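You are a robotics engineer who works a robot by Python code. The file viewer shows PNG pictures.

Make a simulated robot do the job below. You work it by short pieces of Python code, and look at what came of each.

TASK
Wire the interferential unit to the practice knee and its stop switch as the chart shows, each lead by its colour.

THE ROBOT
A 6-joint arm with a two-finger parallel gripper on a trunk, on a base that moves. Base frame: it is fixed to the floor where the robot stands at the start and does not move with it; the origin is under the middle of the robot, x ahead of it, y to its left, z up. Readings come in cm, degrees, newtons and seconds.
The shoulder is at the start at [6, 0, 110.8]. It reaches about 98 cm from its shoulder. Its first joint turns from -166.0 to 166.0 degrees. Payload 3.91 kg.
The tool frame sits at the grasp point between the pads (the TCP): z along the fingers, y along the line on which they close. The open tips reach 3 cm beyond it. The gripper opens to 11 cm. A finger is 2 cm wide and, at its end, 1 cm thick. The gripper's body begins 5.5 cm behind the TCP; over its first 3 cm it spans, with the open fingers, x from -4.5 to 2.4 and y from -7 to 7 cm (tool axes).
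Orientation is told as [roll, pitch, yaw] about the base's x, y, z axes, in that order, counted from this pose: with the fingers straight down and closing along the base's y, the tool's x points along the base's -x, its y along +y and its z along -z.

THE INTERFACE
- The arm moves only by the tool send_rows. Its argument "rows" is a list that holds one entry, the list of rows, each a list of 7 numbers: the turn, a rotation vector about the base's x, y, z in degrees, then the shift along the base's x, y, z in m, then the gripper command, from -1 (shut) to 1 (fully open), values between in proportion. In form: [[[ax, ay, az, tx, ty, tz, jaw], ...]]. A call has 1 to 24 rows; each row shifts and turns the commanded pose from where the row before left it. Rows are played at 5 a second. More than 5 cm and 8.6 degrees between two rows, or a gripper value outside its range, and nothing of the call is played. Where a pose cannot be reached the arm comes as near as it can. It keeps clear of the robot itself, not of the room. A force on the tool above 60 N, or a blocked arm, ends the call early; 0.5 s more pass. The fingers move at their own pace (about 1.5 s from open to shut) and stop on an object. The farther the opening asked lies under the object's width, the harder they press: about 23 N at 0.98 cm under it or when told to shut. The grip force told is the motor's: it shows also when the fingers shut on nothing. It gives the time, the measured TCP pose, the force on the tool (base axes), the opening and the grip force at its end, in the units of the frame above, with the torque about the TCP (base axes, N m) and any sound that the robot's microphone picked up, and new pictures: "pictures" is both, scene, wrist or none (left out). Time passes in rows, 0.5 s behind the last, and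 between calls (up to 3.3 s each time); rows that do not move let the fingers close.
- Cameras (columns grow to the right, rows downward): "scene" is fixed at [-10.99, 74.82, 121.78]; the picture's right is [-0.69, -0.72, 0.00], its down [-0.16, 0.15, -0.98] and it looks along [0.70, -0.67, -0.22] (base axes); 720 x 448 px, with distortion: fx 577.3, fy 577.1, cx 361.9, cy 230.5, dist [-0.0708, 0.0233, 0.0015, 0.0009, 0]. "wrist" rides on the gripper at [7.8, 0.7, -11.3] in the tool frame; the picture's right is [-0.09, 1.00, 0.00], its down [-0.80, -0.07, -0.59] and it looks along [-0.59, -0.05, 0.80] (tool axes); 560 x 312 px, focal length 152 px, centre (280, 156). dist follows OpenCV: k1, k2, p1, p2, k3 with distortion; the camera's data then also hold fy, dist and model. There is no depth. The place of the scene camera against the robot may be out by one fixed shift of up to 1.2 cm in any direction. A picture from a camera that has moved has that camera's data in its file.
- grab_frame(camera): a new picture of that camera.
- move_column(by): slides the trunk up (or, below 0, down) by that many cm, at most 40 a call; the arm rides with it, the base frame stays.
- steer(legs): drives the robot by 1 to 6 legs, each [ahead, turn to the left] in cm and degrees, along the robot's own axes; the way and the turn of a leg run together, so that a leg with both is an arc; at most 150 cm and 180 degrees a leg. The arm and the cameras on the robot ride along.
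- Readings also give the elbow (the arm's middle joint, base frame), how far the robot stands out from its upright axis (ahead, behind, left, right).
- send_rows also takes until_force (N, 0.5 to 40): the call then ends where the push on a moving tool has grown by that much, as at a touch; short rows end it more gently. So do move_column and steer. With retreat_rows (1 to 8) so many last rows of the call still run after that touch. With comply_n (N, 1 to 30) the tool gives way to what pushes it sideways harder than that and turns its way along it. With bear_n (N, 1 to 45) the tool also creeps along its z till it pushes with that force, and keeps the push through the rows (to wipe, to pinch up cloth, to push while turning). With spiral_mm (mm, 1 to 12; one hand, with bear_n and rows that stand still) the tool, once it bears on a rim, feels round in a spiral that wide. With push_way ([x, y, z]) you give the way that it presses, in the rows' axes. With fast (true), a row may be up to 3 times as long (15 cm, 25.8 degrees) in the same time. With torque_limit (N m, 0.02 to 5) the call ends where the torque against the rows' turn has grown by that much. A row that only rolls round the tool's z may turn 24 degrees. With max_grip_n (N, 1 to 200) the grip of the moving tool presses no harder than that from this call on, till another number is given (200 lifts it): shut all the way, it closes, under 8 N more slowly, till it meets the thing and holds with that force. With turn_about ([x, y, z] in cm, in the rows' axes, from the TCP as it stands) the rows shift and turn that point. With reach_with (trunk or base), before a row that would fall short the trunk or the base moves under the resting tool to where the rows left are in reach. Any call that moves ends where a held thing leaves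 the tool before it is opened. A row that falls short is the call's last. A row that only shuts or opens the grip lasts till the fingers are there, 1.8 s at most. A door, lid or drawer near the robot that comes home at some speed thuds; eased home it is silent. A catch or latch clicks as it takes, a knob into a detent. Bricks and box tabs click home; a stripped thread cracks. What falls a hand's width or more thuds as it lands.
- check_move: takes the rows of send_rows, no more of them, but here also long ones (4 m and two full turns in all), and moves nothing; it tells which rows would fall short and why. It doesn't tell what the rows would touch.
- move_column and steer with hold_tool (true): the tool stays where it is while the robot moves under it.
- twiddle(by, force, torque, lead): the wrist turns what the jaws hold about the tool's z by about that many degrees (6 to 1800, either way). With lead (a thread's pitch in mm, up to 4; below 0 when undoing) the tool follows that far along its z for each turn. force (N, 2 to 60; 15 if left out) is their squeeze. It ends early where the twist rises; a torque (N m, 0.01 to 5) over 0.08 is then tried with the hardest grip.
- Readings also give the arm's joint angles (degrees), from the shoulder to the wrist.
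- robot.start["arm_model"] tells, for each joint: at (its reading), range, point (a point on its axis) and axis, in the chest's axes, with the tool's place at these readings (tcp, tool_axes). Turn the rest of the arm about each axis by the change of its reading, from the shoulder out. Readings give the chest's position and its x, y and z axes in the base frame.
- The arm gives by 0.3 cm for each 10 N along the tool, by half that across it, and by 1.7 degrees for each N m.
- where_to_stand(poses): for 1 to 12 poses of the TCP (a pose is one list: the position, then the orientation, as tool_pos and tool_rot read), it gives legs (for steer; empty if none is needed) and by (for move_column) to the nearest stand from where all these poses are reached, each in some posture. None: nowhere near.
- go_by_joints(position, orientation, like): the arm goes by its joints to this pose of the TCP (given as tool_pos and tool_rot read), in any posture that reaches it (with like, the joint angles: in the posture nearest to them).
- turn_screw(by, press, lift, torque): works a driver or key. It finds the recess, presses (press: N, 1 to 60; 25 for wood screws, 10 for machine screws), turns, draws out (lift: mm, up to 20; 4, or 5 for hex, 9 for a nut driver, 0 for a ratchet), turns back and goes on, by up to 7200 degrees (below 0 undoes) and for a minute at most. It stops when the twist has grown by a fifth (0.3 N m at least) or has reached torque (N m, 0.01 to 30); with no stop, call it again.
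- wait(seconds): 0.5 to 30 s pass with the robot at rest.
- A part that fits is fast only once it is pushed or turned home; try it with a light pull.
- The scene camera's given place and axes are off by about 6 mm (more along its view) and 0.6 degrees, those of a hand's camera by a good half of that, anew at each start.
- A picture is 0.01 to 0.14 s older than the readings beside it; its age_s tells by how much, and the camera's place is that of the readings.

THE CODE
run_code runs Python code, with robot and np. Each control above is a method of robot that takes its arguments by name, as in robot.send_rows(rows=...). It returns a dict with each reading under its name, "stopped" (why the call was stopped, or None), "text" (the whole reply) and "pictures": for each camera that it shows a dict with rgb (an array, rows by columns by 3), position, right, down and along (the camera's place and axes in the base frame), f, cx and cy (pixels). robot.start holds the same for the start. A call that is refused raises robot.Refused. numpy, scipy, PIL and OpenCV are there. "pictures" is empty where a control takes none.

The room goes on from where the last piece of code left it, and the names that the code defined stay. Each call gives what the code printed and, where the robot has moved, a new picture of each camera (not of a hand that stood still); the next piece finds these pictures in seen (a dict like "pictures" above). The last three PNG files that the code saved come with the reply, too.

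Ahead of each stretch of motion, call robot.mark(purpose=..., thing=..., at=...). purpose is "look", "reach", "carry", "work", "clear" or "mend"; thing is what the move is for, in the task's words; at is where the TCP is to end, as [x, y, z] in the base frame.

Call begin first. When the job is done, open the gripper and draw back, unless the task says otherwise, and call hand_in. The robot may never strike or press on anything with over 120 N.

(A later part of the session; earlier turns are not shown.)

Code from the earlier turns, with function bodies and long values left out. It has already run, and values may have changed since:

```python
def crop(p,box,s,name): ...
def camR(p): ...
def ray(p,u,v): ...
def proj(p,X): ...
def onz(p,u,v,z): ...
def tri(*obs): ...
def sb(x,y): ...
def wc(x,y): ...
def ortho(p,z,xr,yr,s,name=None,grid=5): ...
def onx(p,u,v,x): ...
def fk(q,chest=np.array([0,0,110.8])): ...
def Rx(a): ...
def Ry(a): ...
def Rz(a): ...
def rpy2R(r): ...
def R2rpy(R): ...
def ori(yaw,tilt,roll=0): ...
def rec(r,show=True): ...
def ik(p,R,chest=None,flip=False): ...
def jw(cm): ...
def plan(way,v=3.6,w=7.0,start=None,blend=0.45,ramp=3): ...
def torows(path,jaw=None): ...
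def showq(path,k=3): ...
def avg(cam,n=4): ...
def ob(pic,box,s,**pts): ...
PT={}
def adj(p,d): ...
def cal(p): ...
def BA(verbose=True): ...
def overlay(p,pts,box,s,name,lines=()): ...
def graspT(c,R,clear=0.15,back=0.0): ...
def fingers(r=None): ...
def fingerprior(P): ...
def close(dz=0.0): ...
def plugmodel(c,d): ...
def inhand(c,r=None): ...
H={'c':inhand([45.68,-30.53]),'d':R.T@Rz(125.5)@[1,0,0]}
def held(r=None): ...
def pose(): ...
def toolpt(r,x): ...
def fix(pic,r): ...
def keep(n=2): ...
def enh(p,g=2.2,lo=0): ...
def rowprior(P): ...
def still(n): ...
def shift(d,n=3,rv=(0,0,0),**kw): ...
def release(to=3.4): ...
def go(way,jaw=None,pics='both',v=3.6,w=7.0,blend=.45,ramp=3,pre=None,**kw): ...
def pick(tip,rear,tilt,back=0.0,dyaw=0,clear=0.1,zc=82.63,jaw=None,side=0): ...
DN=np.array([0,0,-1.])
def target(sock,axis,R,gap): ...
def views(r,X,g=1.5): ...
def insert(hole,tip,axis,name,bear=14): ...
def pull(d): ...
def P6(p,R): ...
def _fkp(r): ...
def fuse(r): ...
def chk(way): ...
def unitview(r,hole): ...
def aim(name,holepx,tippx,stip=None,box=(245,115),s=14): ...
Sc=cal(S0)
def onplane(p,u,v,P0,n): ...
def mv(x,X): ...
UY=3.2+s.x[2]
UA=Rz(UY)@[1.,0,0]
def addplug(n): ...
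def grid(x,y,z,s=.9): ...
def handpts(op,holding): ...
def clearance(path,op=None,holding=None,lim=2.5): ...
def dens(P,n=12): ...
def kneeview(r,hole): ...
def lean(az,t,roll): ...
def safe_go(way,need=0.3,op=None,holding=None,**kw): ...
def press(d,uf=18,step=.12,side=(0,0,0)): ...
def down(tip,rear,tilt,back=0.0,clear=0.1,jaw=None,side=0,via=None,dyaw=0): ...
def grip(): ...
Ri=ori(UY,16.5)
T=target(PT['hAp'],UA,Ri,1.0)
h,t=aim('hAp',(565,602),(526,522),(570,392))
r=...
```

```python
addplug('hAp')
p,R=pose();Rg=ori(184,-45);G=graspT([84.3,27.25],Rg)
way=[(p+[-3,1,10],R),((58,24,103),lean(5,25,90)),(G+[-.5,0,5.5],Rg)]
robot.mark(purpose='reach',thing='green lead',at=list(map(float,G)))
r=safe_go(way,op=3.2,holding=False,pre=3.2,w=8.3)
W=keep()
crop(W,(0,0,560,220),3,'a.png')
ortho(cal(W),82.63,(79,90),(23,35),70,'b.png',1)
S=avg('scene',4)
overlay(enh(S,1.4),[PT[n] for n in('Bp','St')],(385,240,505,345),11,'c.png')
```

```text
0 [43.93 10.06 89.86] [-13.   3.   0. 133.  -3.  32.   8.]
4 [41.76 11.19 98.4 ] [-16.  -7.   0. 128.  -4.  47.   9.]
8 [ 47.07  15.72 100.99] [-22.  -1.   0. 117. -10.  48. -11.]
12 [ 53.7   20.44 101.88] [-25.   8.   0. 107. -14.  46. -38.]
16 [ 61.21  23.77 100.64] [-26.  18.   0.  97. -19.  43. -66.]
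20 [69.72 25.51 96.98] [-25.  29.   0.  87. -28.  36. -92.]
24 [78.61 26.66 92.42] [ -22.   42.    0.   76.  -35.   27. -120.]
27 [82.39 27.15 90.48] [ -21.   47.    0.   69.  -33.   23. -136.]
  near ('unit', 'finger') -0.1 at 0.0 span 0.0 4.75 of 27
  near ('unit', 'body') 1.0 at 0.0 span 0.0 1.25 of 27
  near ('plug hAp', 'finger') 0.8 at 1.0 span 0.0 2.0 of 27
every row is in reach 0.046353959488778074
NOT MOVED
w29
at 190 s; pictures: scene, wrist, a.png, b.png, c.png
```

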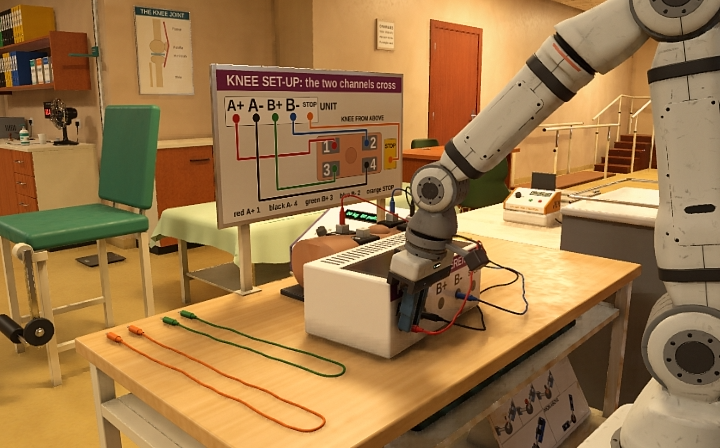

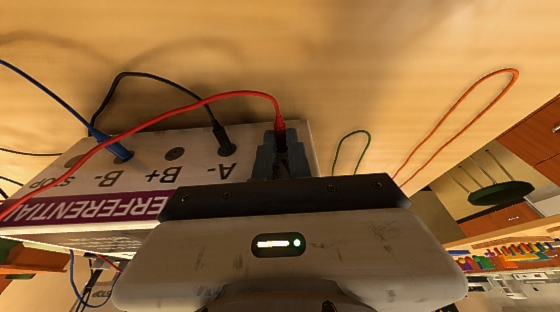

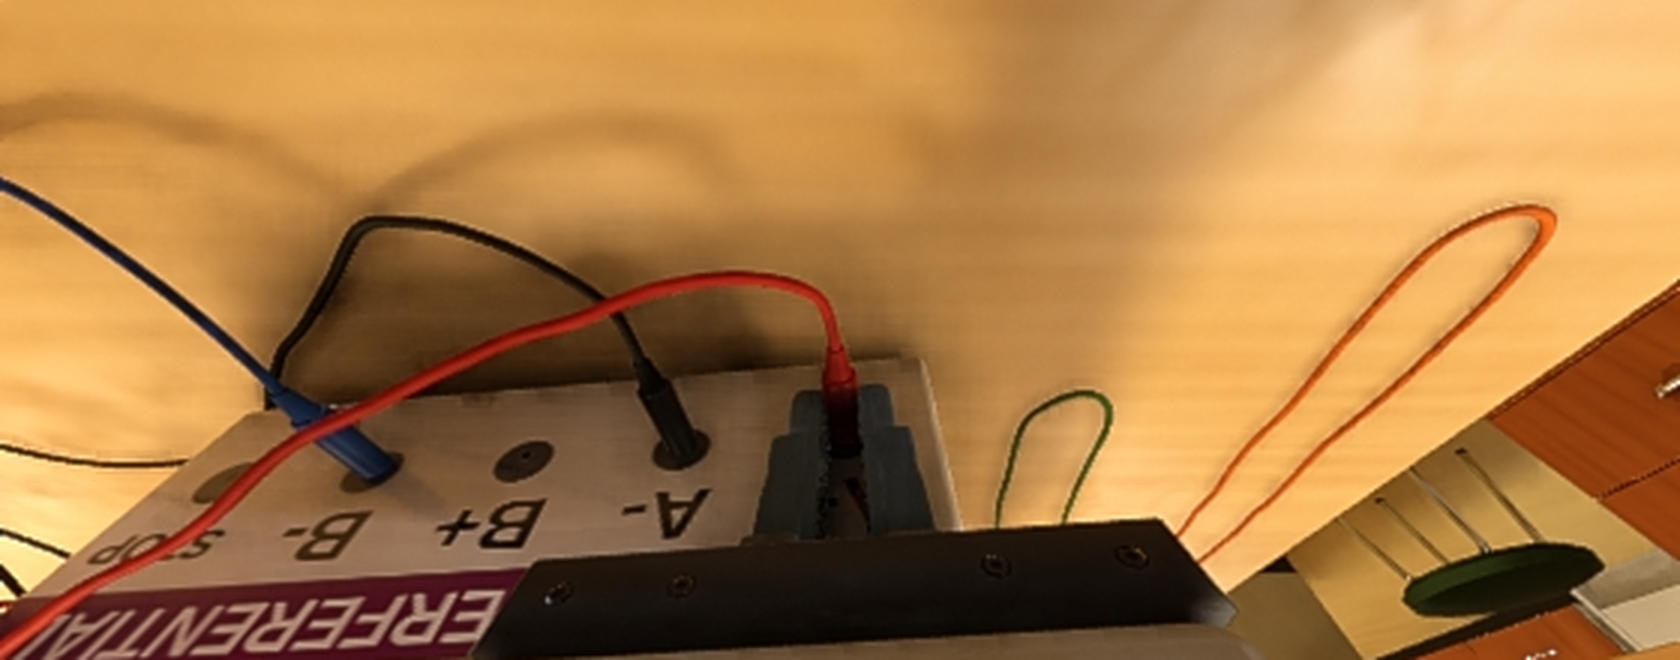

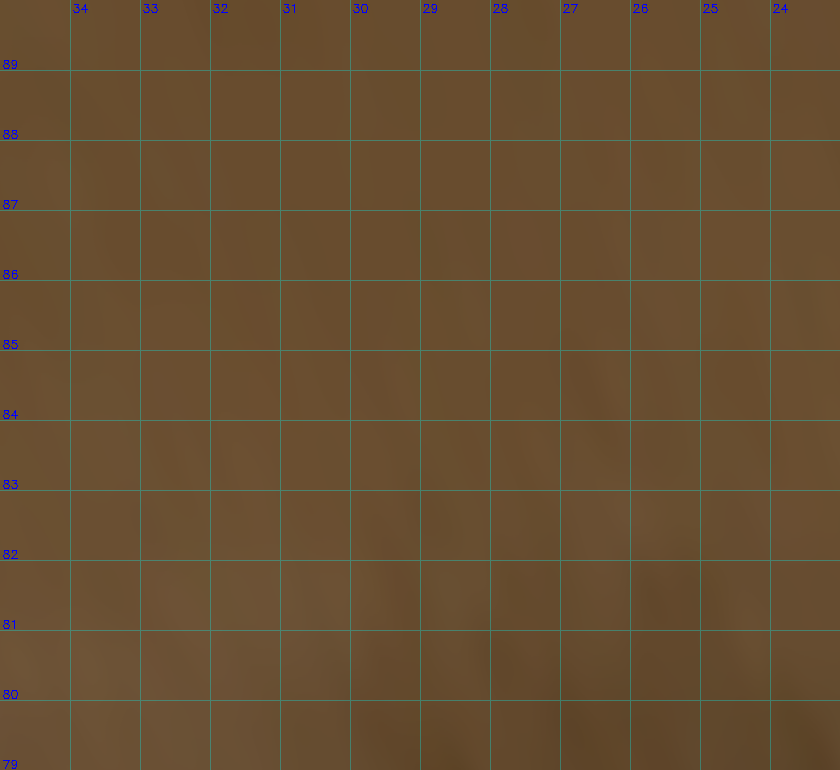

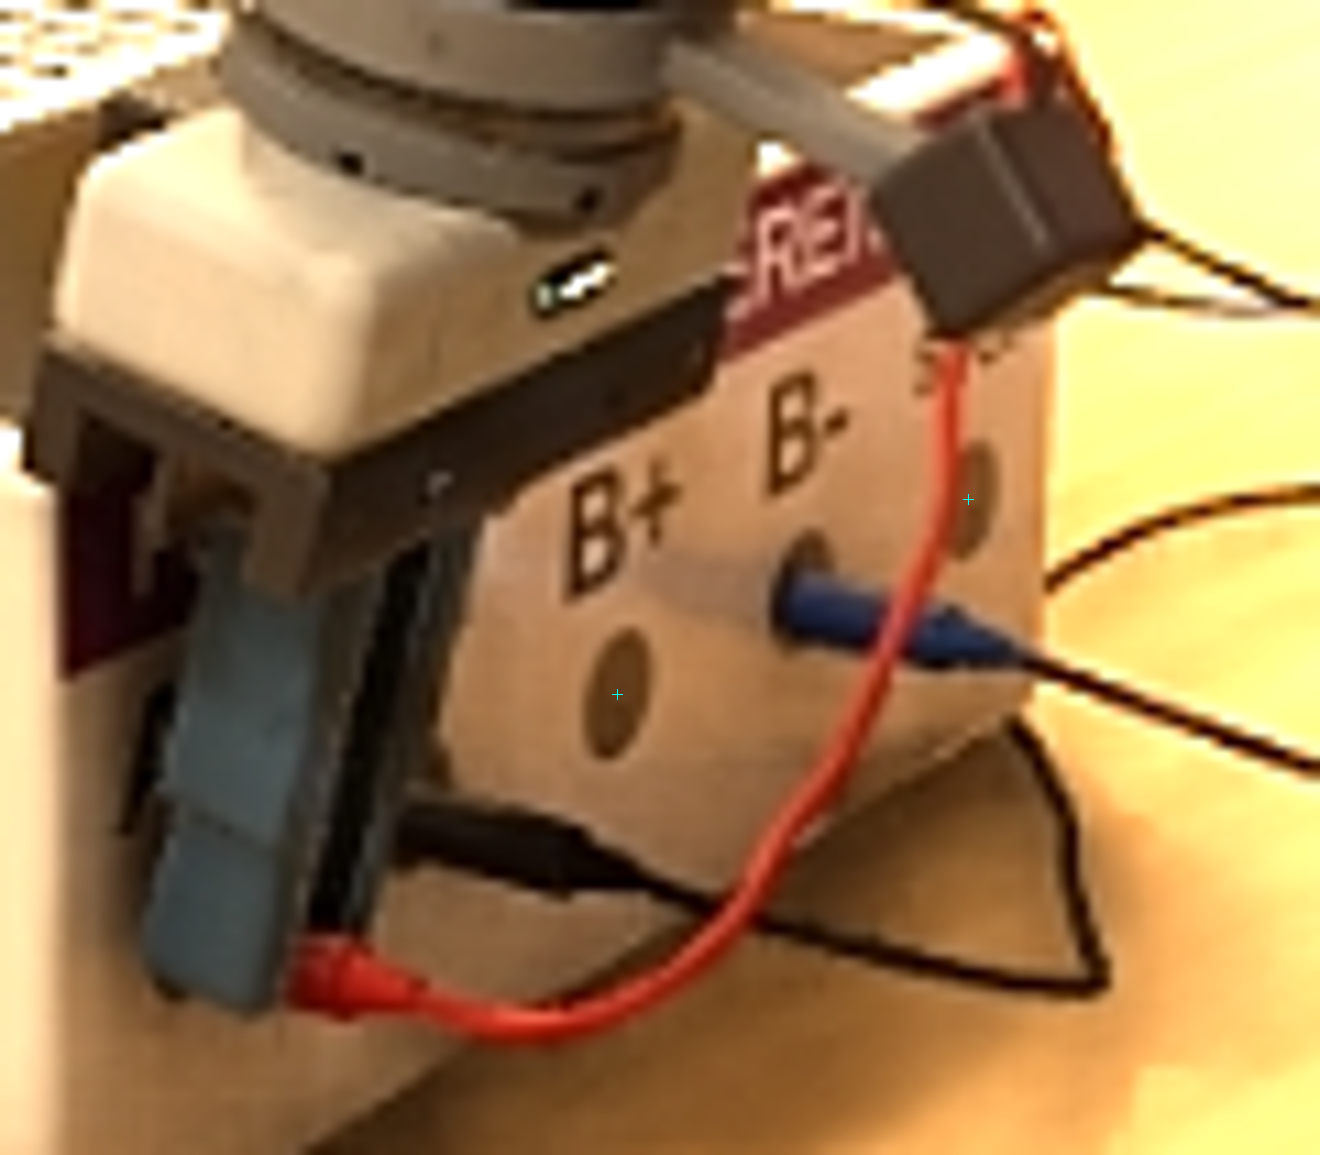

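```python
p,R=pose();q=p+[-3,3,10]
robot.mark(purpose='clear',thing='red lead',at=list(map(float,q)))
r=safe_go([(p+[-1.8,-.2,4.5],R),(q,lean(8,14,18))],need=-.05,op=3.2,holding=False,pre=3.2,v=2.6,ramp=2,pics='none')
robot.mark(purpose='reach',thing='green lead',at=list(map(float,G)))
r=safe_go([((58,25,102),lean(5,27,98)),(G+[-.5,0,5.5],Rg)],w=8.3,ramp=2.5)
W=keep()
crop(W,(0,0,560,220),3,'a.png')
ortho(cal(W),82.63,(79,90),(23,35),70,'b.png',1)
S=avg('scene',4)
overlay(enh(S,1.4),[PT[n] for n in('Bp','St')],(385,240,505,345),9,'c.png')
```

```text
0 [43.93 10.06 89.86] [-13.   3.   0. 133.  -3.  32.   8.]
4 [41.74 10.9  96.15] [-16.  -6.   0. 130.  -3.  43.   5.]
7 [40.93 13.06 99.86] [-20.  -9.   0. 127.  -4.  48.  -3.]
  near ('unit', 'finger') -0.1 at 0.0 span 0.0 5.75 of 7
  near ('unit', 'body') 1.0 at 0.0 span 0.0 1.5 of 7
  near ('plug hAp', 'finger') 0.9 at 1.2 span 0.0 2.5 of 7
every row is in reach 0.04597863120980428
#56 pos [40.71, 13.12, 99.83] rot [-4.4, -12.9, 26.3] F [-0.2, 0.1, 0.4] M [0.04, -0.01, 0.04] open 3.17 0.0 q [-20.1, -8.7, 0.0, 126.8, -4.2, 48.8, -2.4] stop None
    joints allow a turn about the tool's z of: [170.0, -170.0] | stops so far: 1
0 [40.72 13.16 99.82] [-20.  -9.   0. 127.  -4.  49.  -2.]
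4 [ 45.42  16.38 100.42] [-24.  -2.   0. 120. -10.  47. -16.]
8 [ 52.45  21.07 101.18] [-27.   7.   0. 110. -15.  44. -41.]
12 [ 60.27  24.41 100.14] [-27.  17.   0.  99. -20.  40. -68.]
16 [69.13 25.98 96.74] [-25.  29.   0.  89. -28.  34. -93.]
20 [78.43 26.8  92.35] [ -23.   41.    0.   76.  -35.   26. -120.]
23 [82.39 27.15 90.48] [ -21.   47.    0.   69.  -33.   23. -136.]
every row is in reach 9
#57 pos [82.42, 27.2, 90.46] rot [0.1, 44.9, -176.0] F [0.2, -0.6, 0.2] M [0.0, 0.01, -0.01] open 3.17 0.1 q [-21.1, 47.4, 0.0, 69.1, -33.1, 23.5, -136.2] stop None
    joints allow a turn about the tool's z of: [310.0, -30.0] | stops so far: 1
w30
at 197 s; pictures: scene, wrist, a.png, b.png, c.png
```

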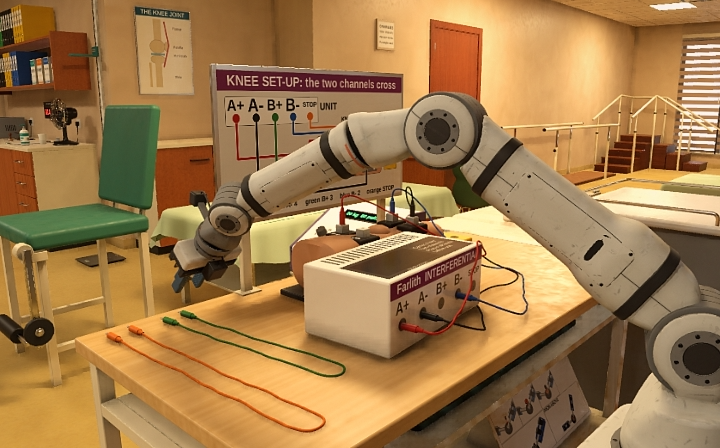

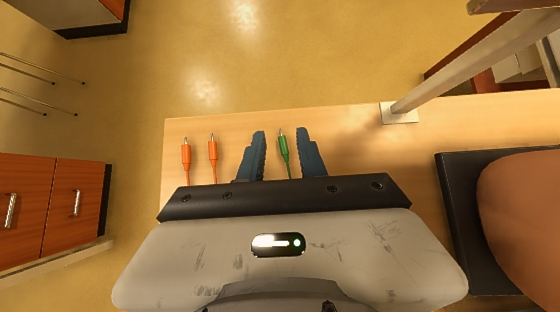

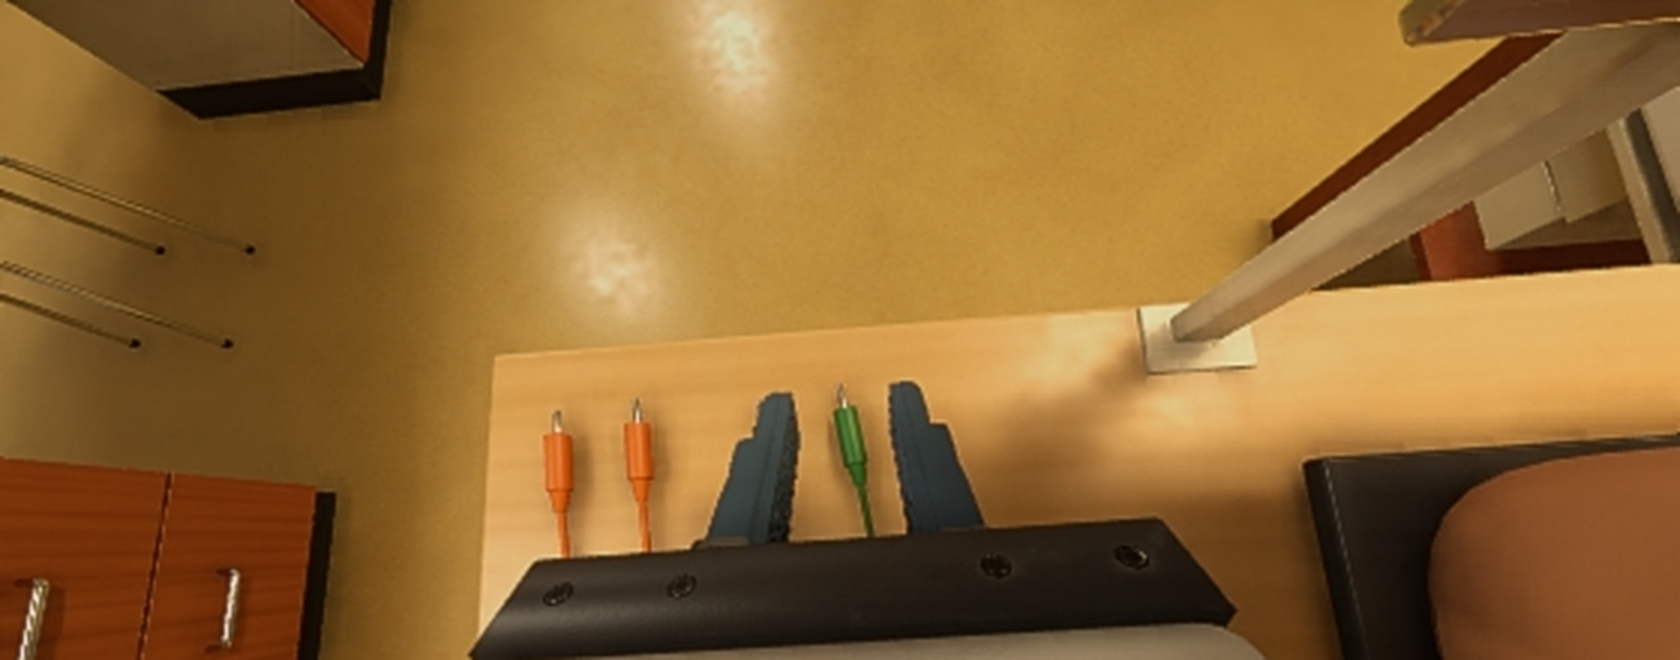

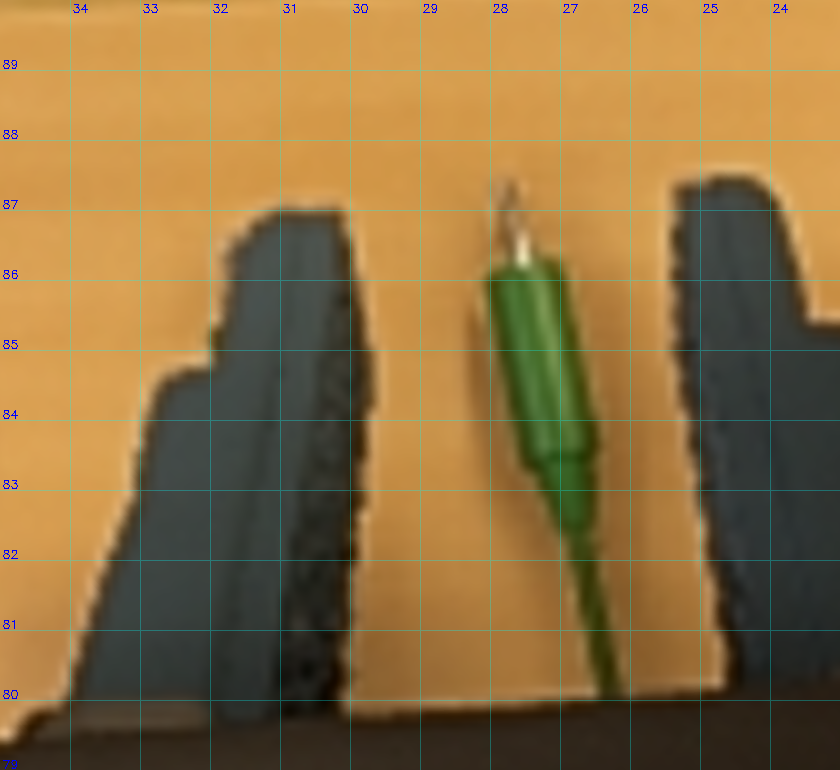

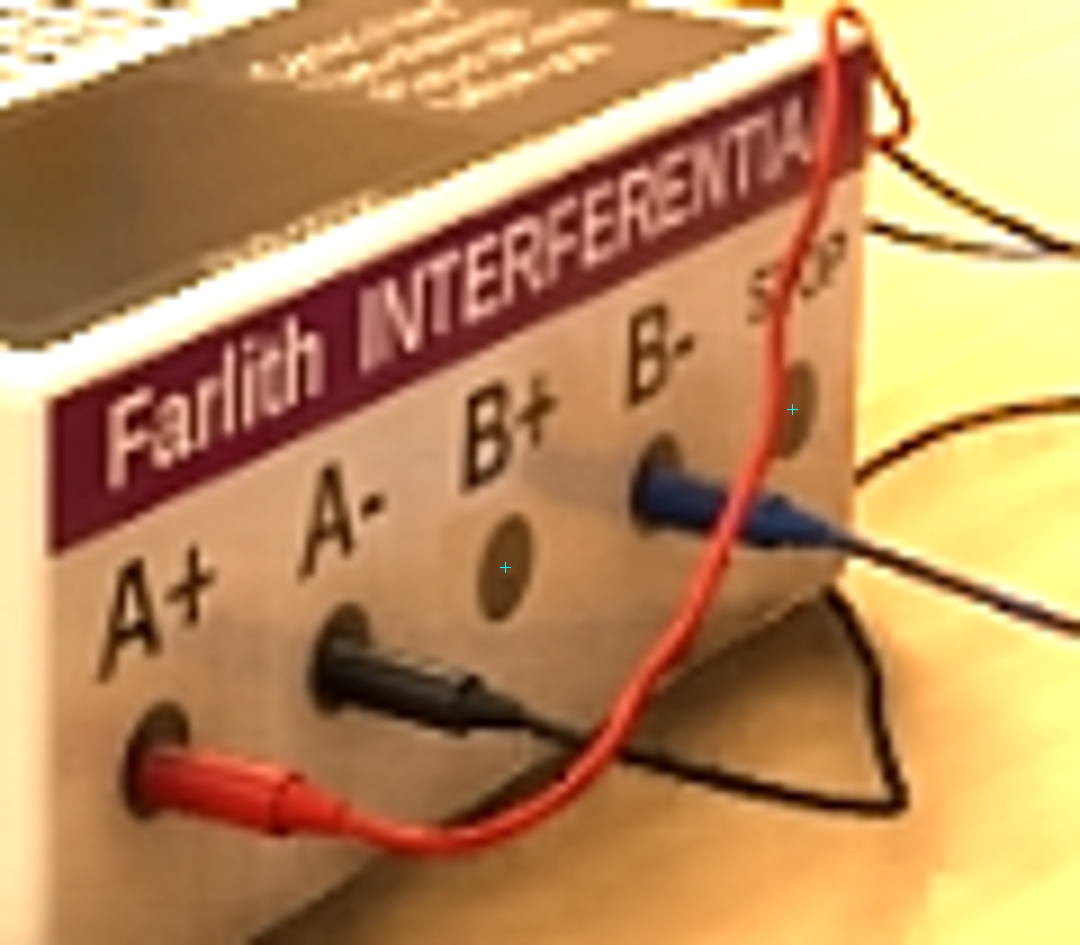

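```python
Rg=ori(191,-45);print(clearance(plan([(graspT([84.3,27.15],Rg,.1),Rg)]),2.8,False))
r=pick((87.5,27.75),(82.3,26.72),-45,back=.55,jaw=jw(2.8))
```

```text
near ('table', 'finger') 0.1 at 4.0 span 2.25 4.0 of 4
0.09999999999999387
len 5.301028202150978 az 11.203947061214707 c [84.8  27.22]
#58 pos [82.89, 26.84, 84.81] rot [0.2, 44.9, -168.9] F [0.5, 0.4, -0.7] M [0.0, 0.01, 0.0] open 2.88 0.1 q [-19.2, 51.2, 0.0, 71.1, -26.2, 14.7, -148.2] stop None
    joints allow a turn about the tool's z of: [320.0, -20.0] | stops so far: 1
#59 pos [82.93, 26.85, 84.82] rot [0.2, 44.9, -168.9] F [0.2, 0.0, 0.1] M [0.02, -0.01, -0.02] open 1.03 22.6 q [-19.2, 51.2, 0.0, 71.0, -25.9, 14.8, -148.5] stop None
    mean force: [-0.02, 0.14, 0.11] | joints allow a turn about the tool's z of: [320.0, -20.0] | stops so far: 1
{'c': array([-0.21,  0.  ,  2.87]), 'd': array([0.71, 0.  , 0.7 ]), 'tip': array([1.78, 0.  , 4.84]), 'hole': array([45.4 , 10.25, 87.  ]), 'ax': array([0.99, 0.16, 0.  ])}
w31
at 200 s; pictures: scene, wrist, a.png, b.png
```

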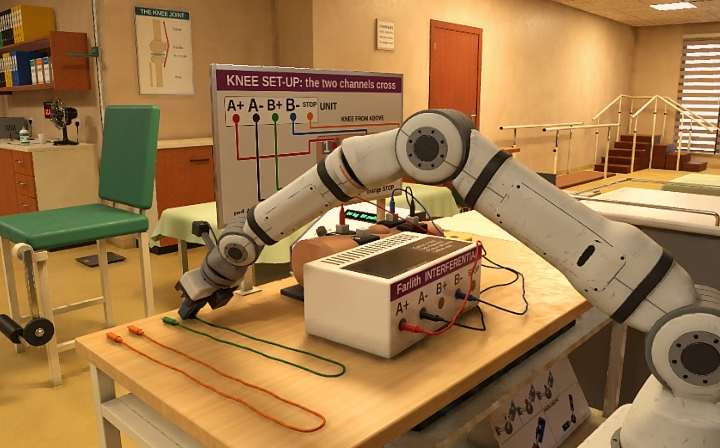

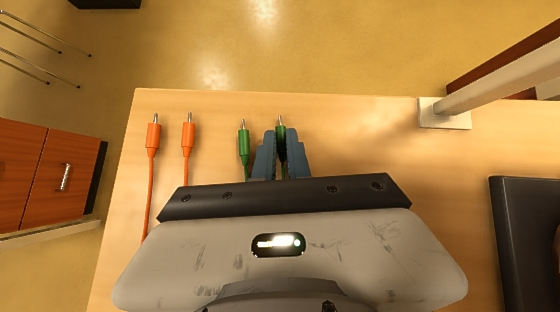

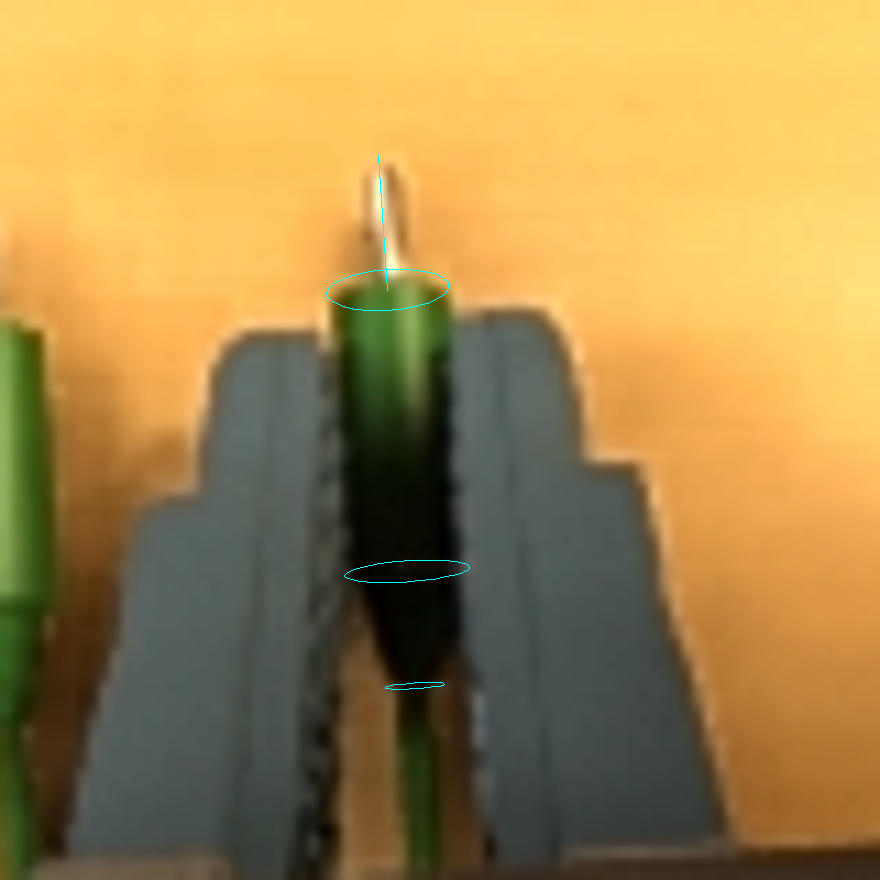

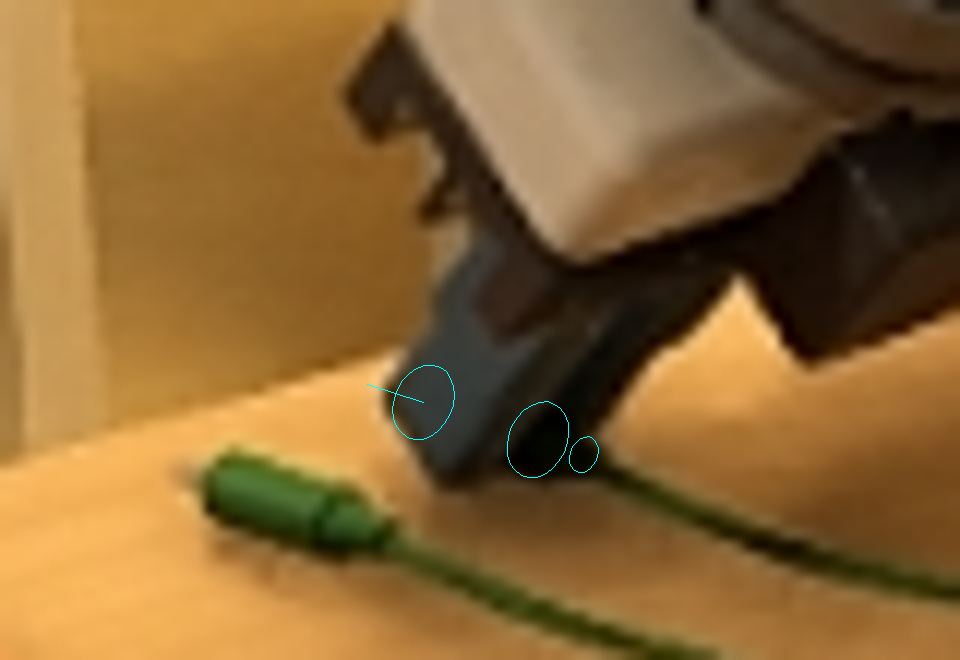

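```python
H['c']=H['c']-.05*H['d'];H['tip']=H['c']+2.76*H['d']
p,R=pose();Ri=ori(22,43.5);T=target(PT['k3'],DN,Ri,1.8)
way=[(p+[-3,-1,11],lean(11,38,162)),((73,6,105),lean(12,33,70)),(T+[-.6,1,2.5],lean(20,42,8)),(T,Ri)]
robot.mark(purpose='carry',thing='green lead to knee pad 3',at=list(map(float,T+DN*3.2)))
r=safe_go(way,v=3.2,w=8.4,ramp=2.5)
if r: W=kneeview(r,PT['k3'])
```

```text
0 [82.97 26.81 84.82] [ -19.   51.    0.   71.  -26.   15. -148.]
4 [80.76 25.95 92.82] [ -19.   44.    0.   70.  -13.   27. -148.]
8 [78.04 20.31 98.36] [ -15.   35.    0.   75.   -7.   33. -127.]
12 [ 75.52  13.15 101.69] [  -9.   29.    0.   80.    0.   36. -105.]
16 [ 73.19   5.82 104.33] [ -1.  24.   0.  84.  10.  40. -86.]
20 [ 71.5   -1.99 104.83] [  8.  21.   0.  88.  26.  39. -74.]
24 [ 70.88  -8.34 102.88] [ 17.  22.   0.  92.  43.  37. -68.]
25 [ 71.04  -8.6  102.22] [ 17.  23.   0.  92.  45.  37. -68.]
  near ('table', 'finger') -0.0 at 0.0 span 0.0 2.0 of 25
  near ('table', 'plug') 0.0 at 0.0 span 0.0 2.0 of 25
  near ('k3', 'plug') 1.8 at 25.0 span 24.0 25.0 of 25
every row is in reach 0.48999988094629954
#60 pos [74.81, 11.31, 102.58] rot [-33.8, 3.9, 105.5] F [-0.4, -0.6, 0.5] M [-0.02, 0.0, -0.01] open 1.03 23.3 q [-7.3, 27.3, 0.0, 80.9, 1.5, 37.8, -99.5] stop None
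    joints allow a turn about the tool's z of: [270.0, -70.0] | stops so far: 1
#61 pos [71.07, -8.46, 102.37] rot [-0.3, -43.3, 22.2] F [0.3, -0.7, -0.8] M [0.0, 0.01, -0.01] open 1.02 23.0 q [16.7, 22.6, 0.0, 92.0, 43.9, 37.2, -67.1] stop None
    joints allow a turn about the tool's z of: [240.0, -100.0] | stops so far: 1
w32
at 207 s; pictures: scene, wrist, a.png, b.png, c.png
```

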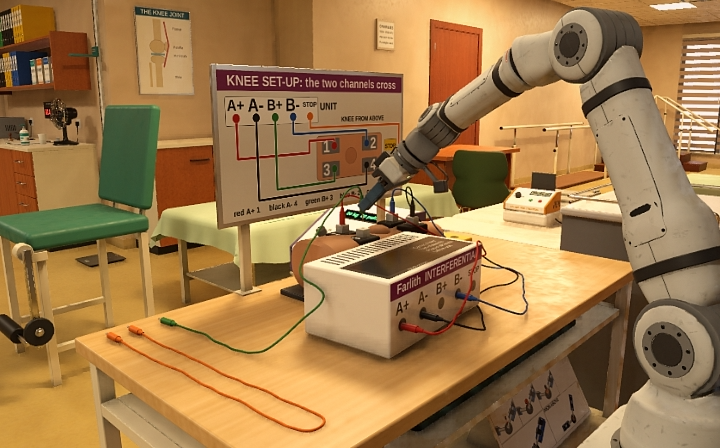

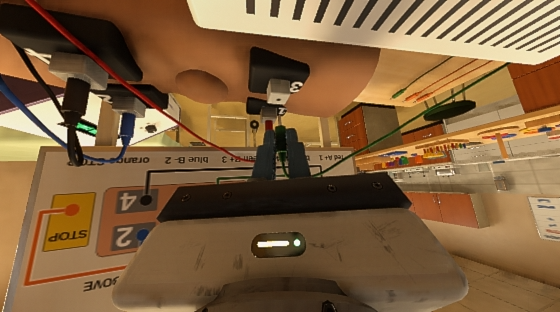

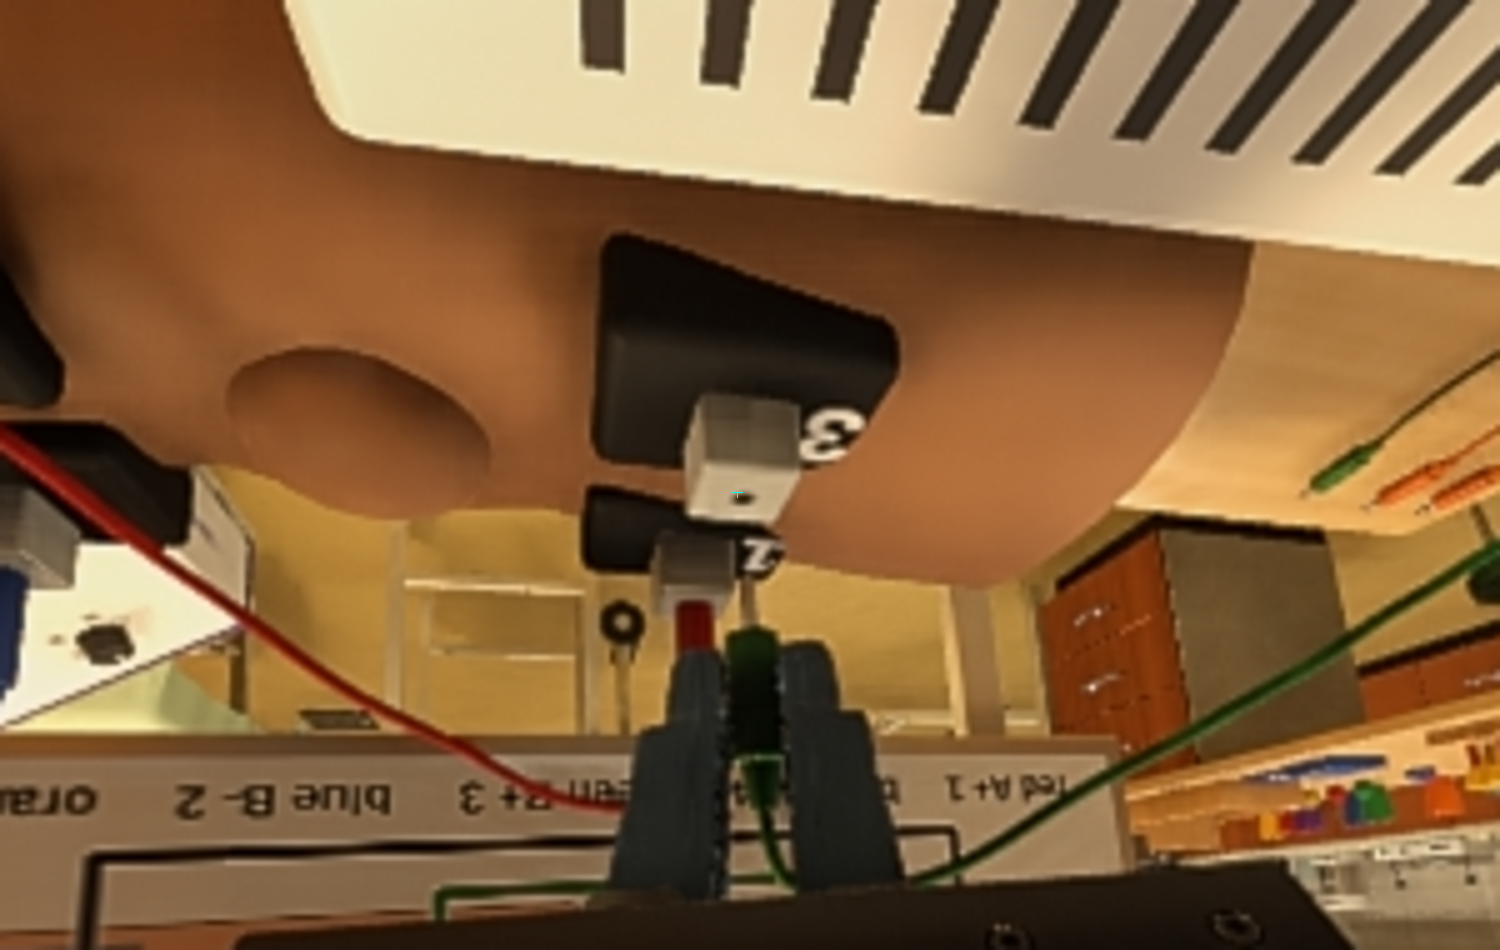

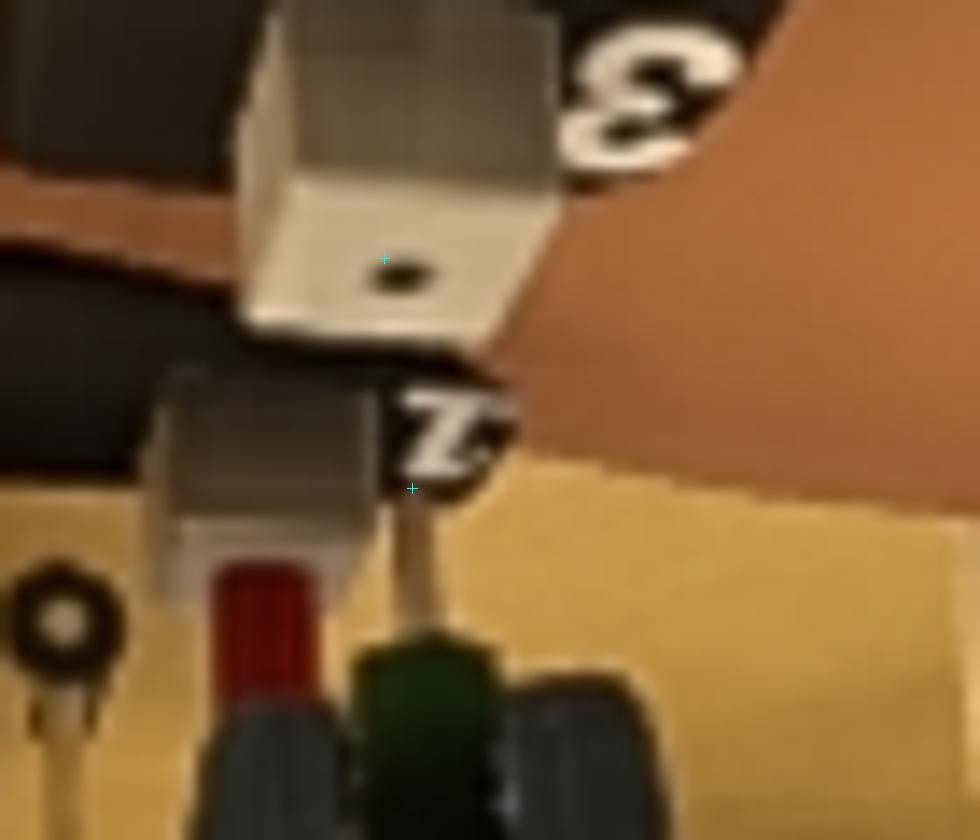

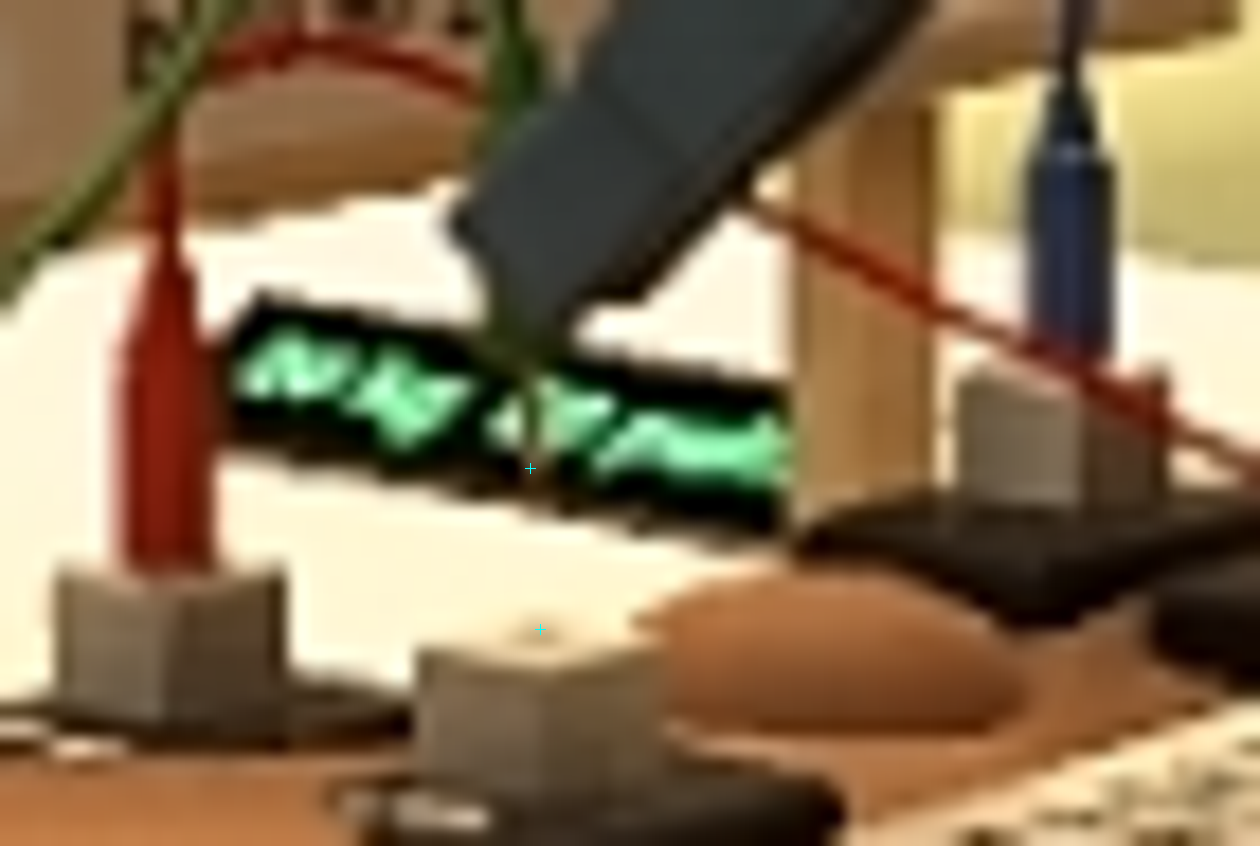

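```python
h,t=aim('k3',(398,275),(410,484),(534,472),box=(250,80))
if np.linalg.norm(np.cross(h-t,DN))<.4:
    r=insert(h,t,DN,'green lead into knee pad 3',bear=13)
    if 'snap' in str(r.get('heard')): r=pull(.24)
S=avg('scene',3);crop(S,(95,295,255,365),9,'c.png')
```

```text
model [72.96 -7.73 95.88] [72.96 -7.73 97.65] [ 0.    0.01 -1.77]
tri [72.89 -7.75 95.85] [72.95 -7.74 97.65] [-0.06 -0.01 -1.8 ] [0.06 0.06] [0.01 0.01]
#62 pos [71.04, -8.48, 100.67] rot [-0.3, -43.3, 22.2] F [-0.1, 0.9, -0.5] M [-0.02, -0.01, -0.02] open 1.02 23.0 q [16.8, 23.5, 0.0, 93.3, 46.0, 35.7, -69.8] stop None
    joints allow a turn about the tool's z of: [240.0, -100.0] | stops so far: 1
#63 pos [70.87, -8.55, 98.93] rot [0.0, -45.9, 22.5] F [-4.3, -0.6, 0.1] M [0.01, 0.14, 0.03] open 1.02 23.2 q [17.5, 24.0, 0.0, 96.4, 54.9, 33.8, -79.4] stop stopped in row 10: it sank and bears again, or is held from two sides; the commanded pose is now the measured one
    mean force: [-0.86, 0.65, 6.15] | joints allow a turn about the tool's z of: [250.0, -90.0] | the tool went since the first touch: [-0.19, 0.01, -1.36] | heard: snap | stops so far: 1 | stopped in row 10: it sank and bears again, or is held from two sides; the commanded pose is now the measured one
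tip-hole [-0.01 -0.   -1.49] depth 1.4908005878132684
#64 pos [70.89, -8.55, 98.94] rot [0.3, -45.6, 22.5] F [-3.9, -0.7, -2.9] M [-0.05, 0.2, 0.02] open 1.02 22.9 q [17.5, 24.0, 0.0, 96.2, 54.3, 33.9, -78.8] stop None
    mean force: [-3.46, -0.49, -2.64] | joints allow a turn about the tool's z of: [250.0, -90.0] | stops so far: 1
pull N 2.64 depth 1.4487979972411296
at 214 s; pictures: scene, wrist, a.png, b.png, c.png
```

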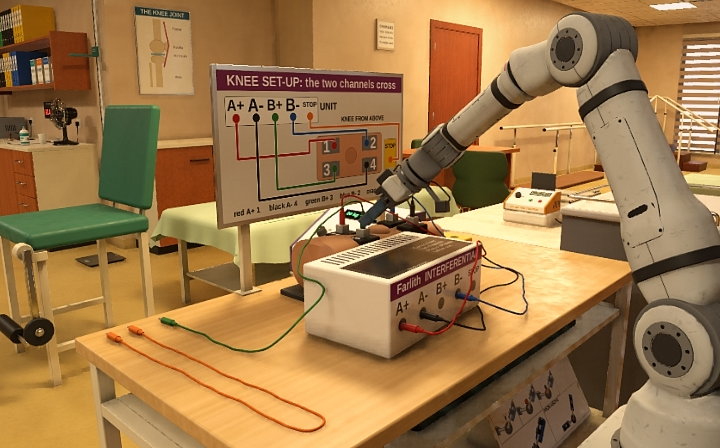

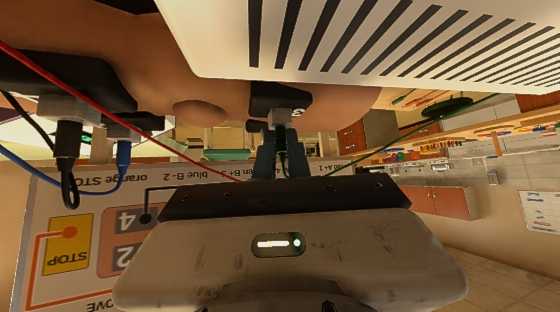

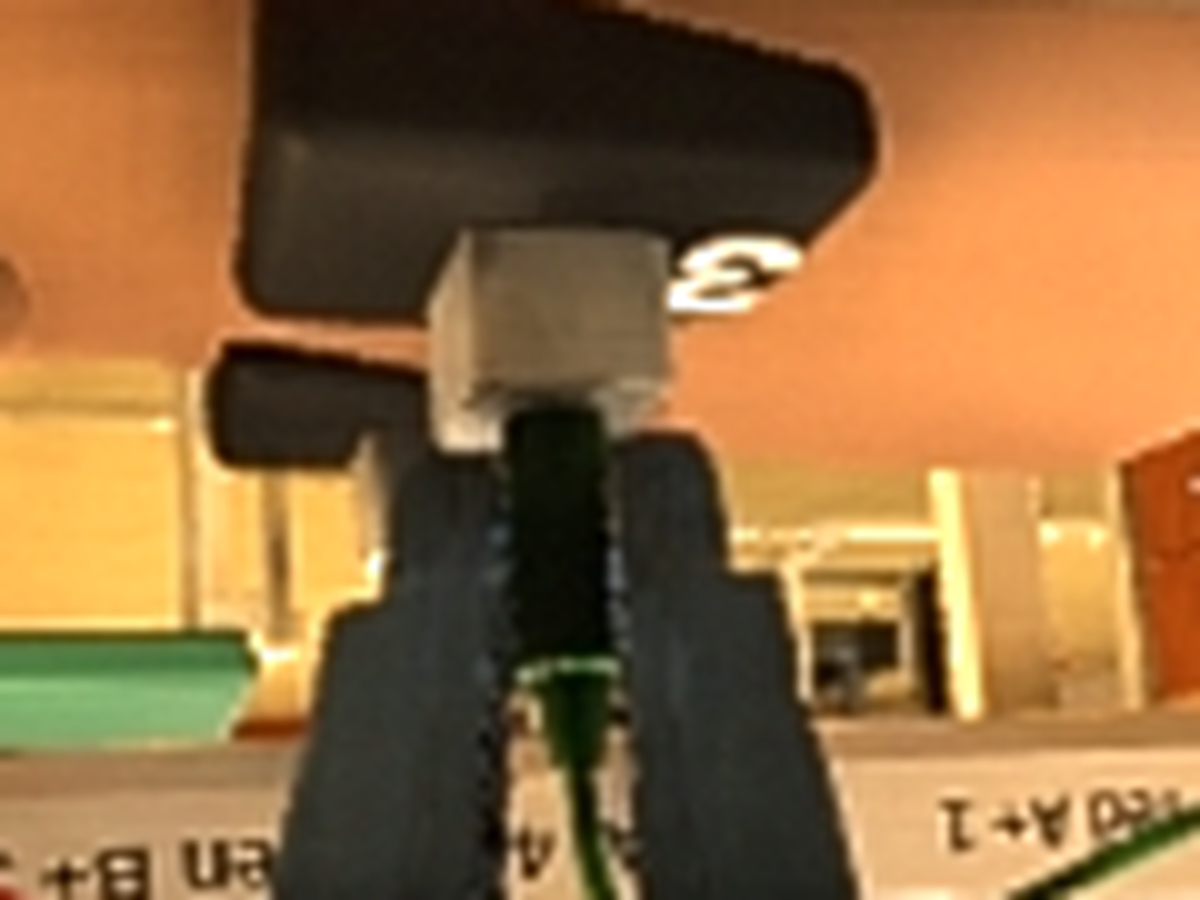

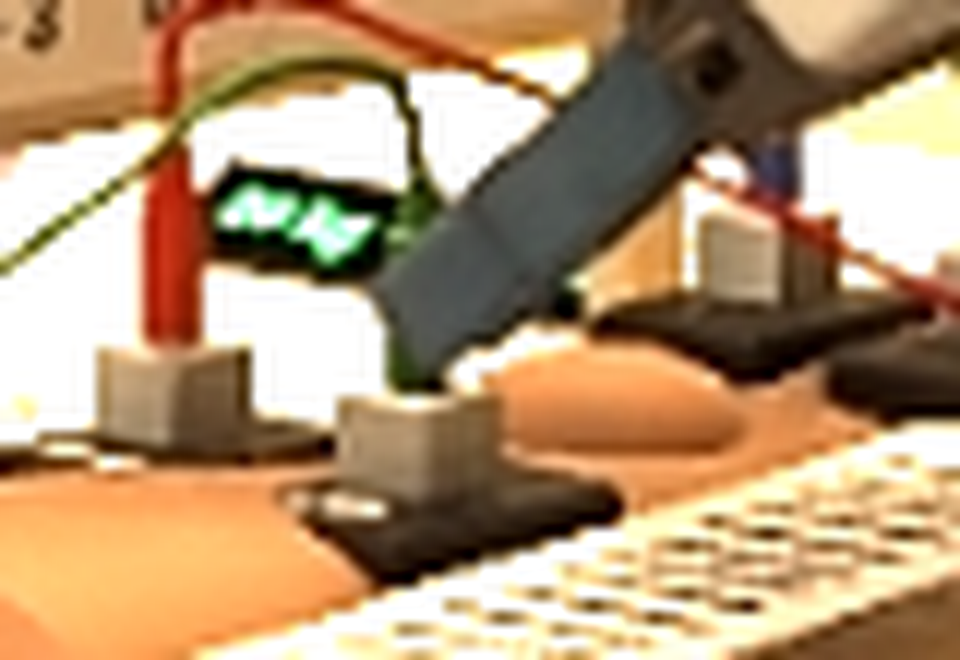

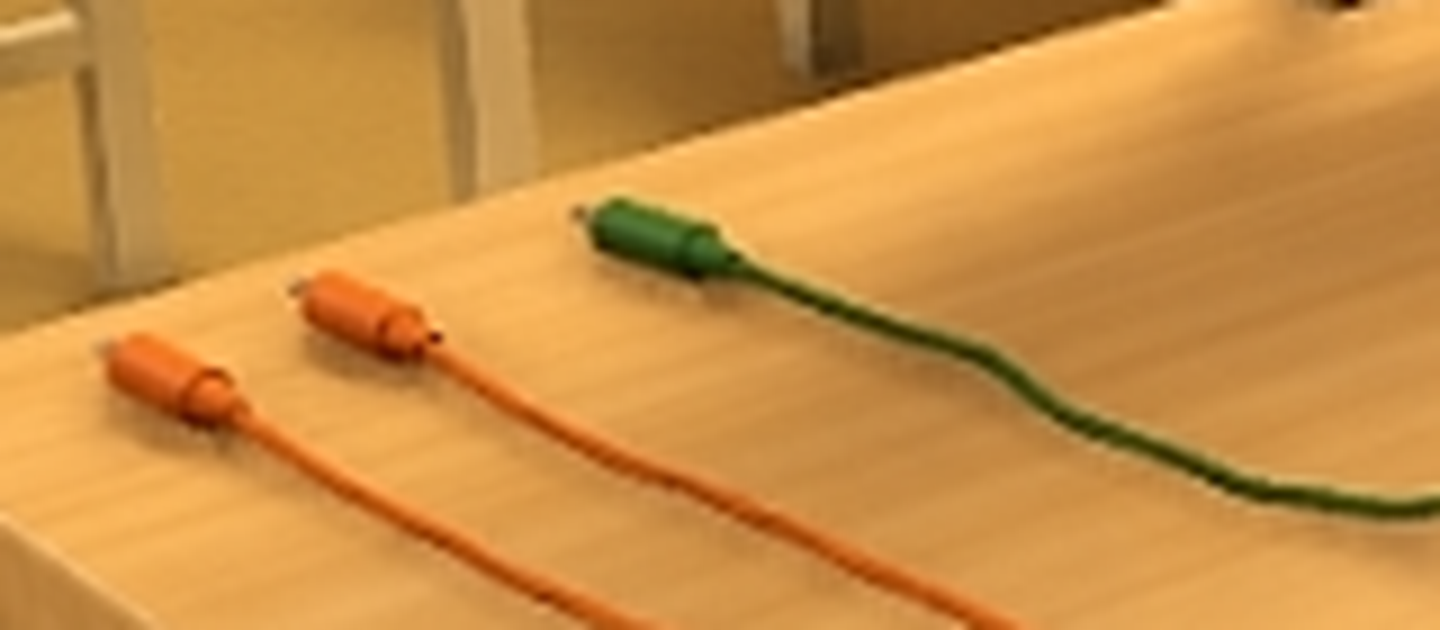

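```python
addplug('k3')
a=onz(Sc,95+573/9,295+212/9,82.63);b=onz(Sc,95+742/9,295+266/9,82.63);az=np.degrees(np.arctan2(*(a-b)[1::-1]));print(a,b,az)
p,R=pose();Rg=ori(az,25);G=graspT((a+b)/2-[.5,.1,0],Rg)
way=[(p+[-6,-1.5,7],ori(22,42)),((68,19,104),ori(az,32)),(G+[-.7,0,4.5],Rg)]
robot.mark(purpose='reach',thing='green lead, second plug',at=list(map(float,G)))
r=safe_go(way,op=3.2,holding=False,pre=3.2,v=3.4)
W=keep()
crop(W,(0,0,560,220),3,'a.png')
ortho(cal(W),82.63,(79,90),(26,38),70,'b.png',1)
```

```text
[86.14 32.   82.63] [80.99 30.84 82.63] 12.687242712684425
0 [70.84 -8.62 99.01] [ 18.  24.   0.  96.  54.  34. -79.]
4 [ 65.7   -9.01 105.06] [ 19.  15.   0.  99.  42.  40. -66.]
8 [ 66.26   2.96 105.11] [  3.  13.   0.  99.  22.  34. -35.]
12 [ 68.39  15.63 103.41] [-12.  19.   0.  91.   1.  36.  -2.]
16 [74.31 24.63 97.42] [-19.  35.   0.  74.  -5.  42.  10.]
20 [81.18 30.75 90.27] [-22.  56.   0.  47.  -5.  53.  12.]
21 [81.64 31.16 89.79] [-22.  58.   0.  44.  -5.  54.  12.]
  near ('knee', 'finger') 1.9 at 0.0 span 0.0 1.0 of 21
  near ('k3', 'finger') 0.6 at 0.0 span 0.0 1.75 of 21
  near ('plug k3', 'finger') 0.7 at 0.8 span 0.0 2.75 of 21
every row is in reach 0.6749201086736643
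#65 pos [81.6, 31.2, 90.06] rot [-0.2, -25.5, 12.7] F [0.2, -0.7, 0.1] M [0.0, -0.05, 0.01] open 3.27 0.1 q [-22.1, 57.3, 0.0, 44.3, -5.9, 53.5, 12.8] stop None
    joints allow a turn about the tool's z of: [160.0, -180.0] | stops so far: 1
w33
at 219 s; pictures: scene, wrist, a.png, b.png
```

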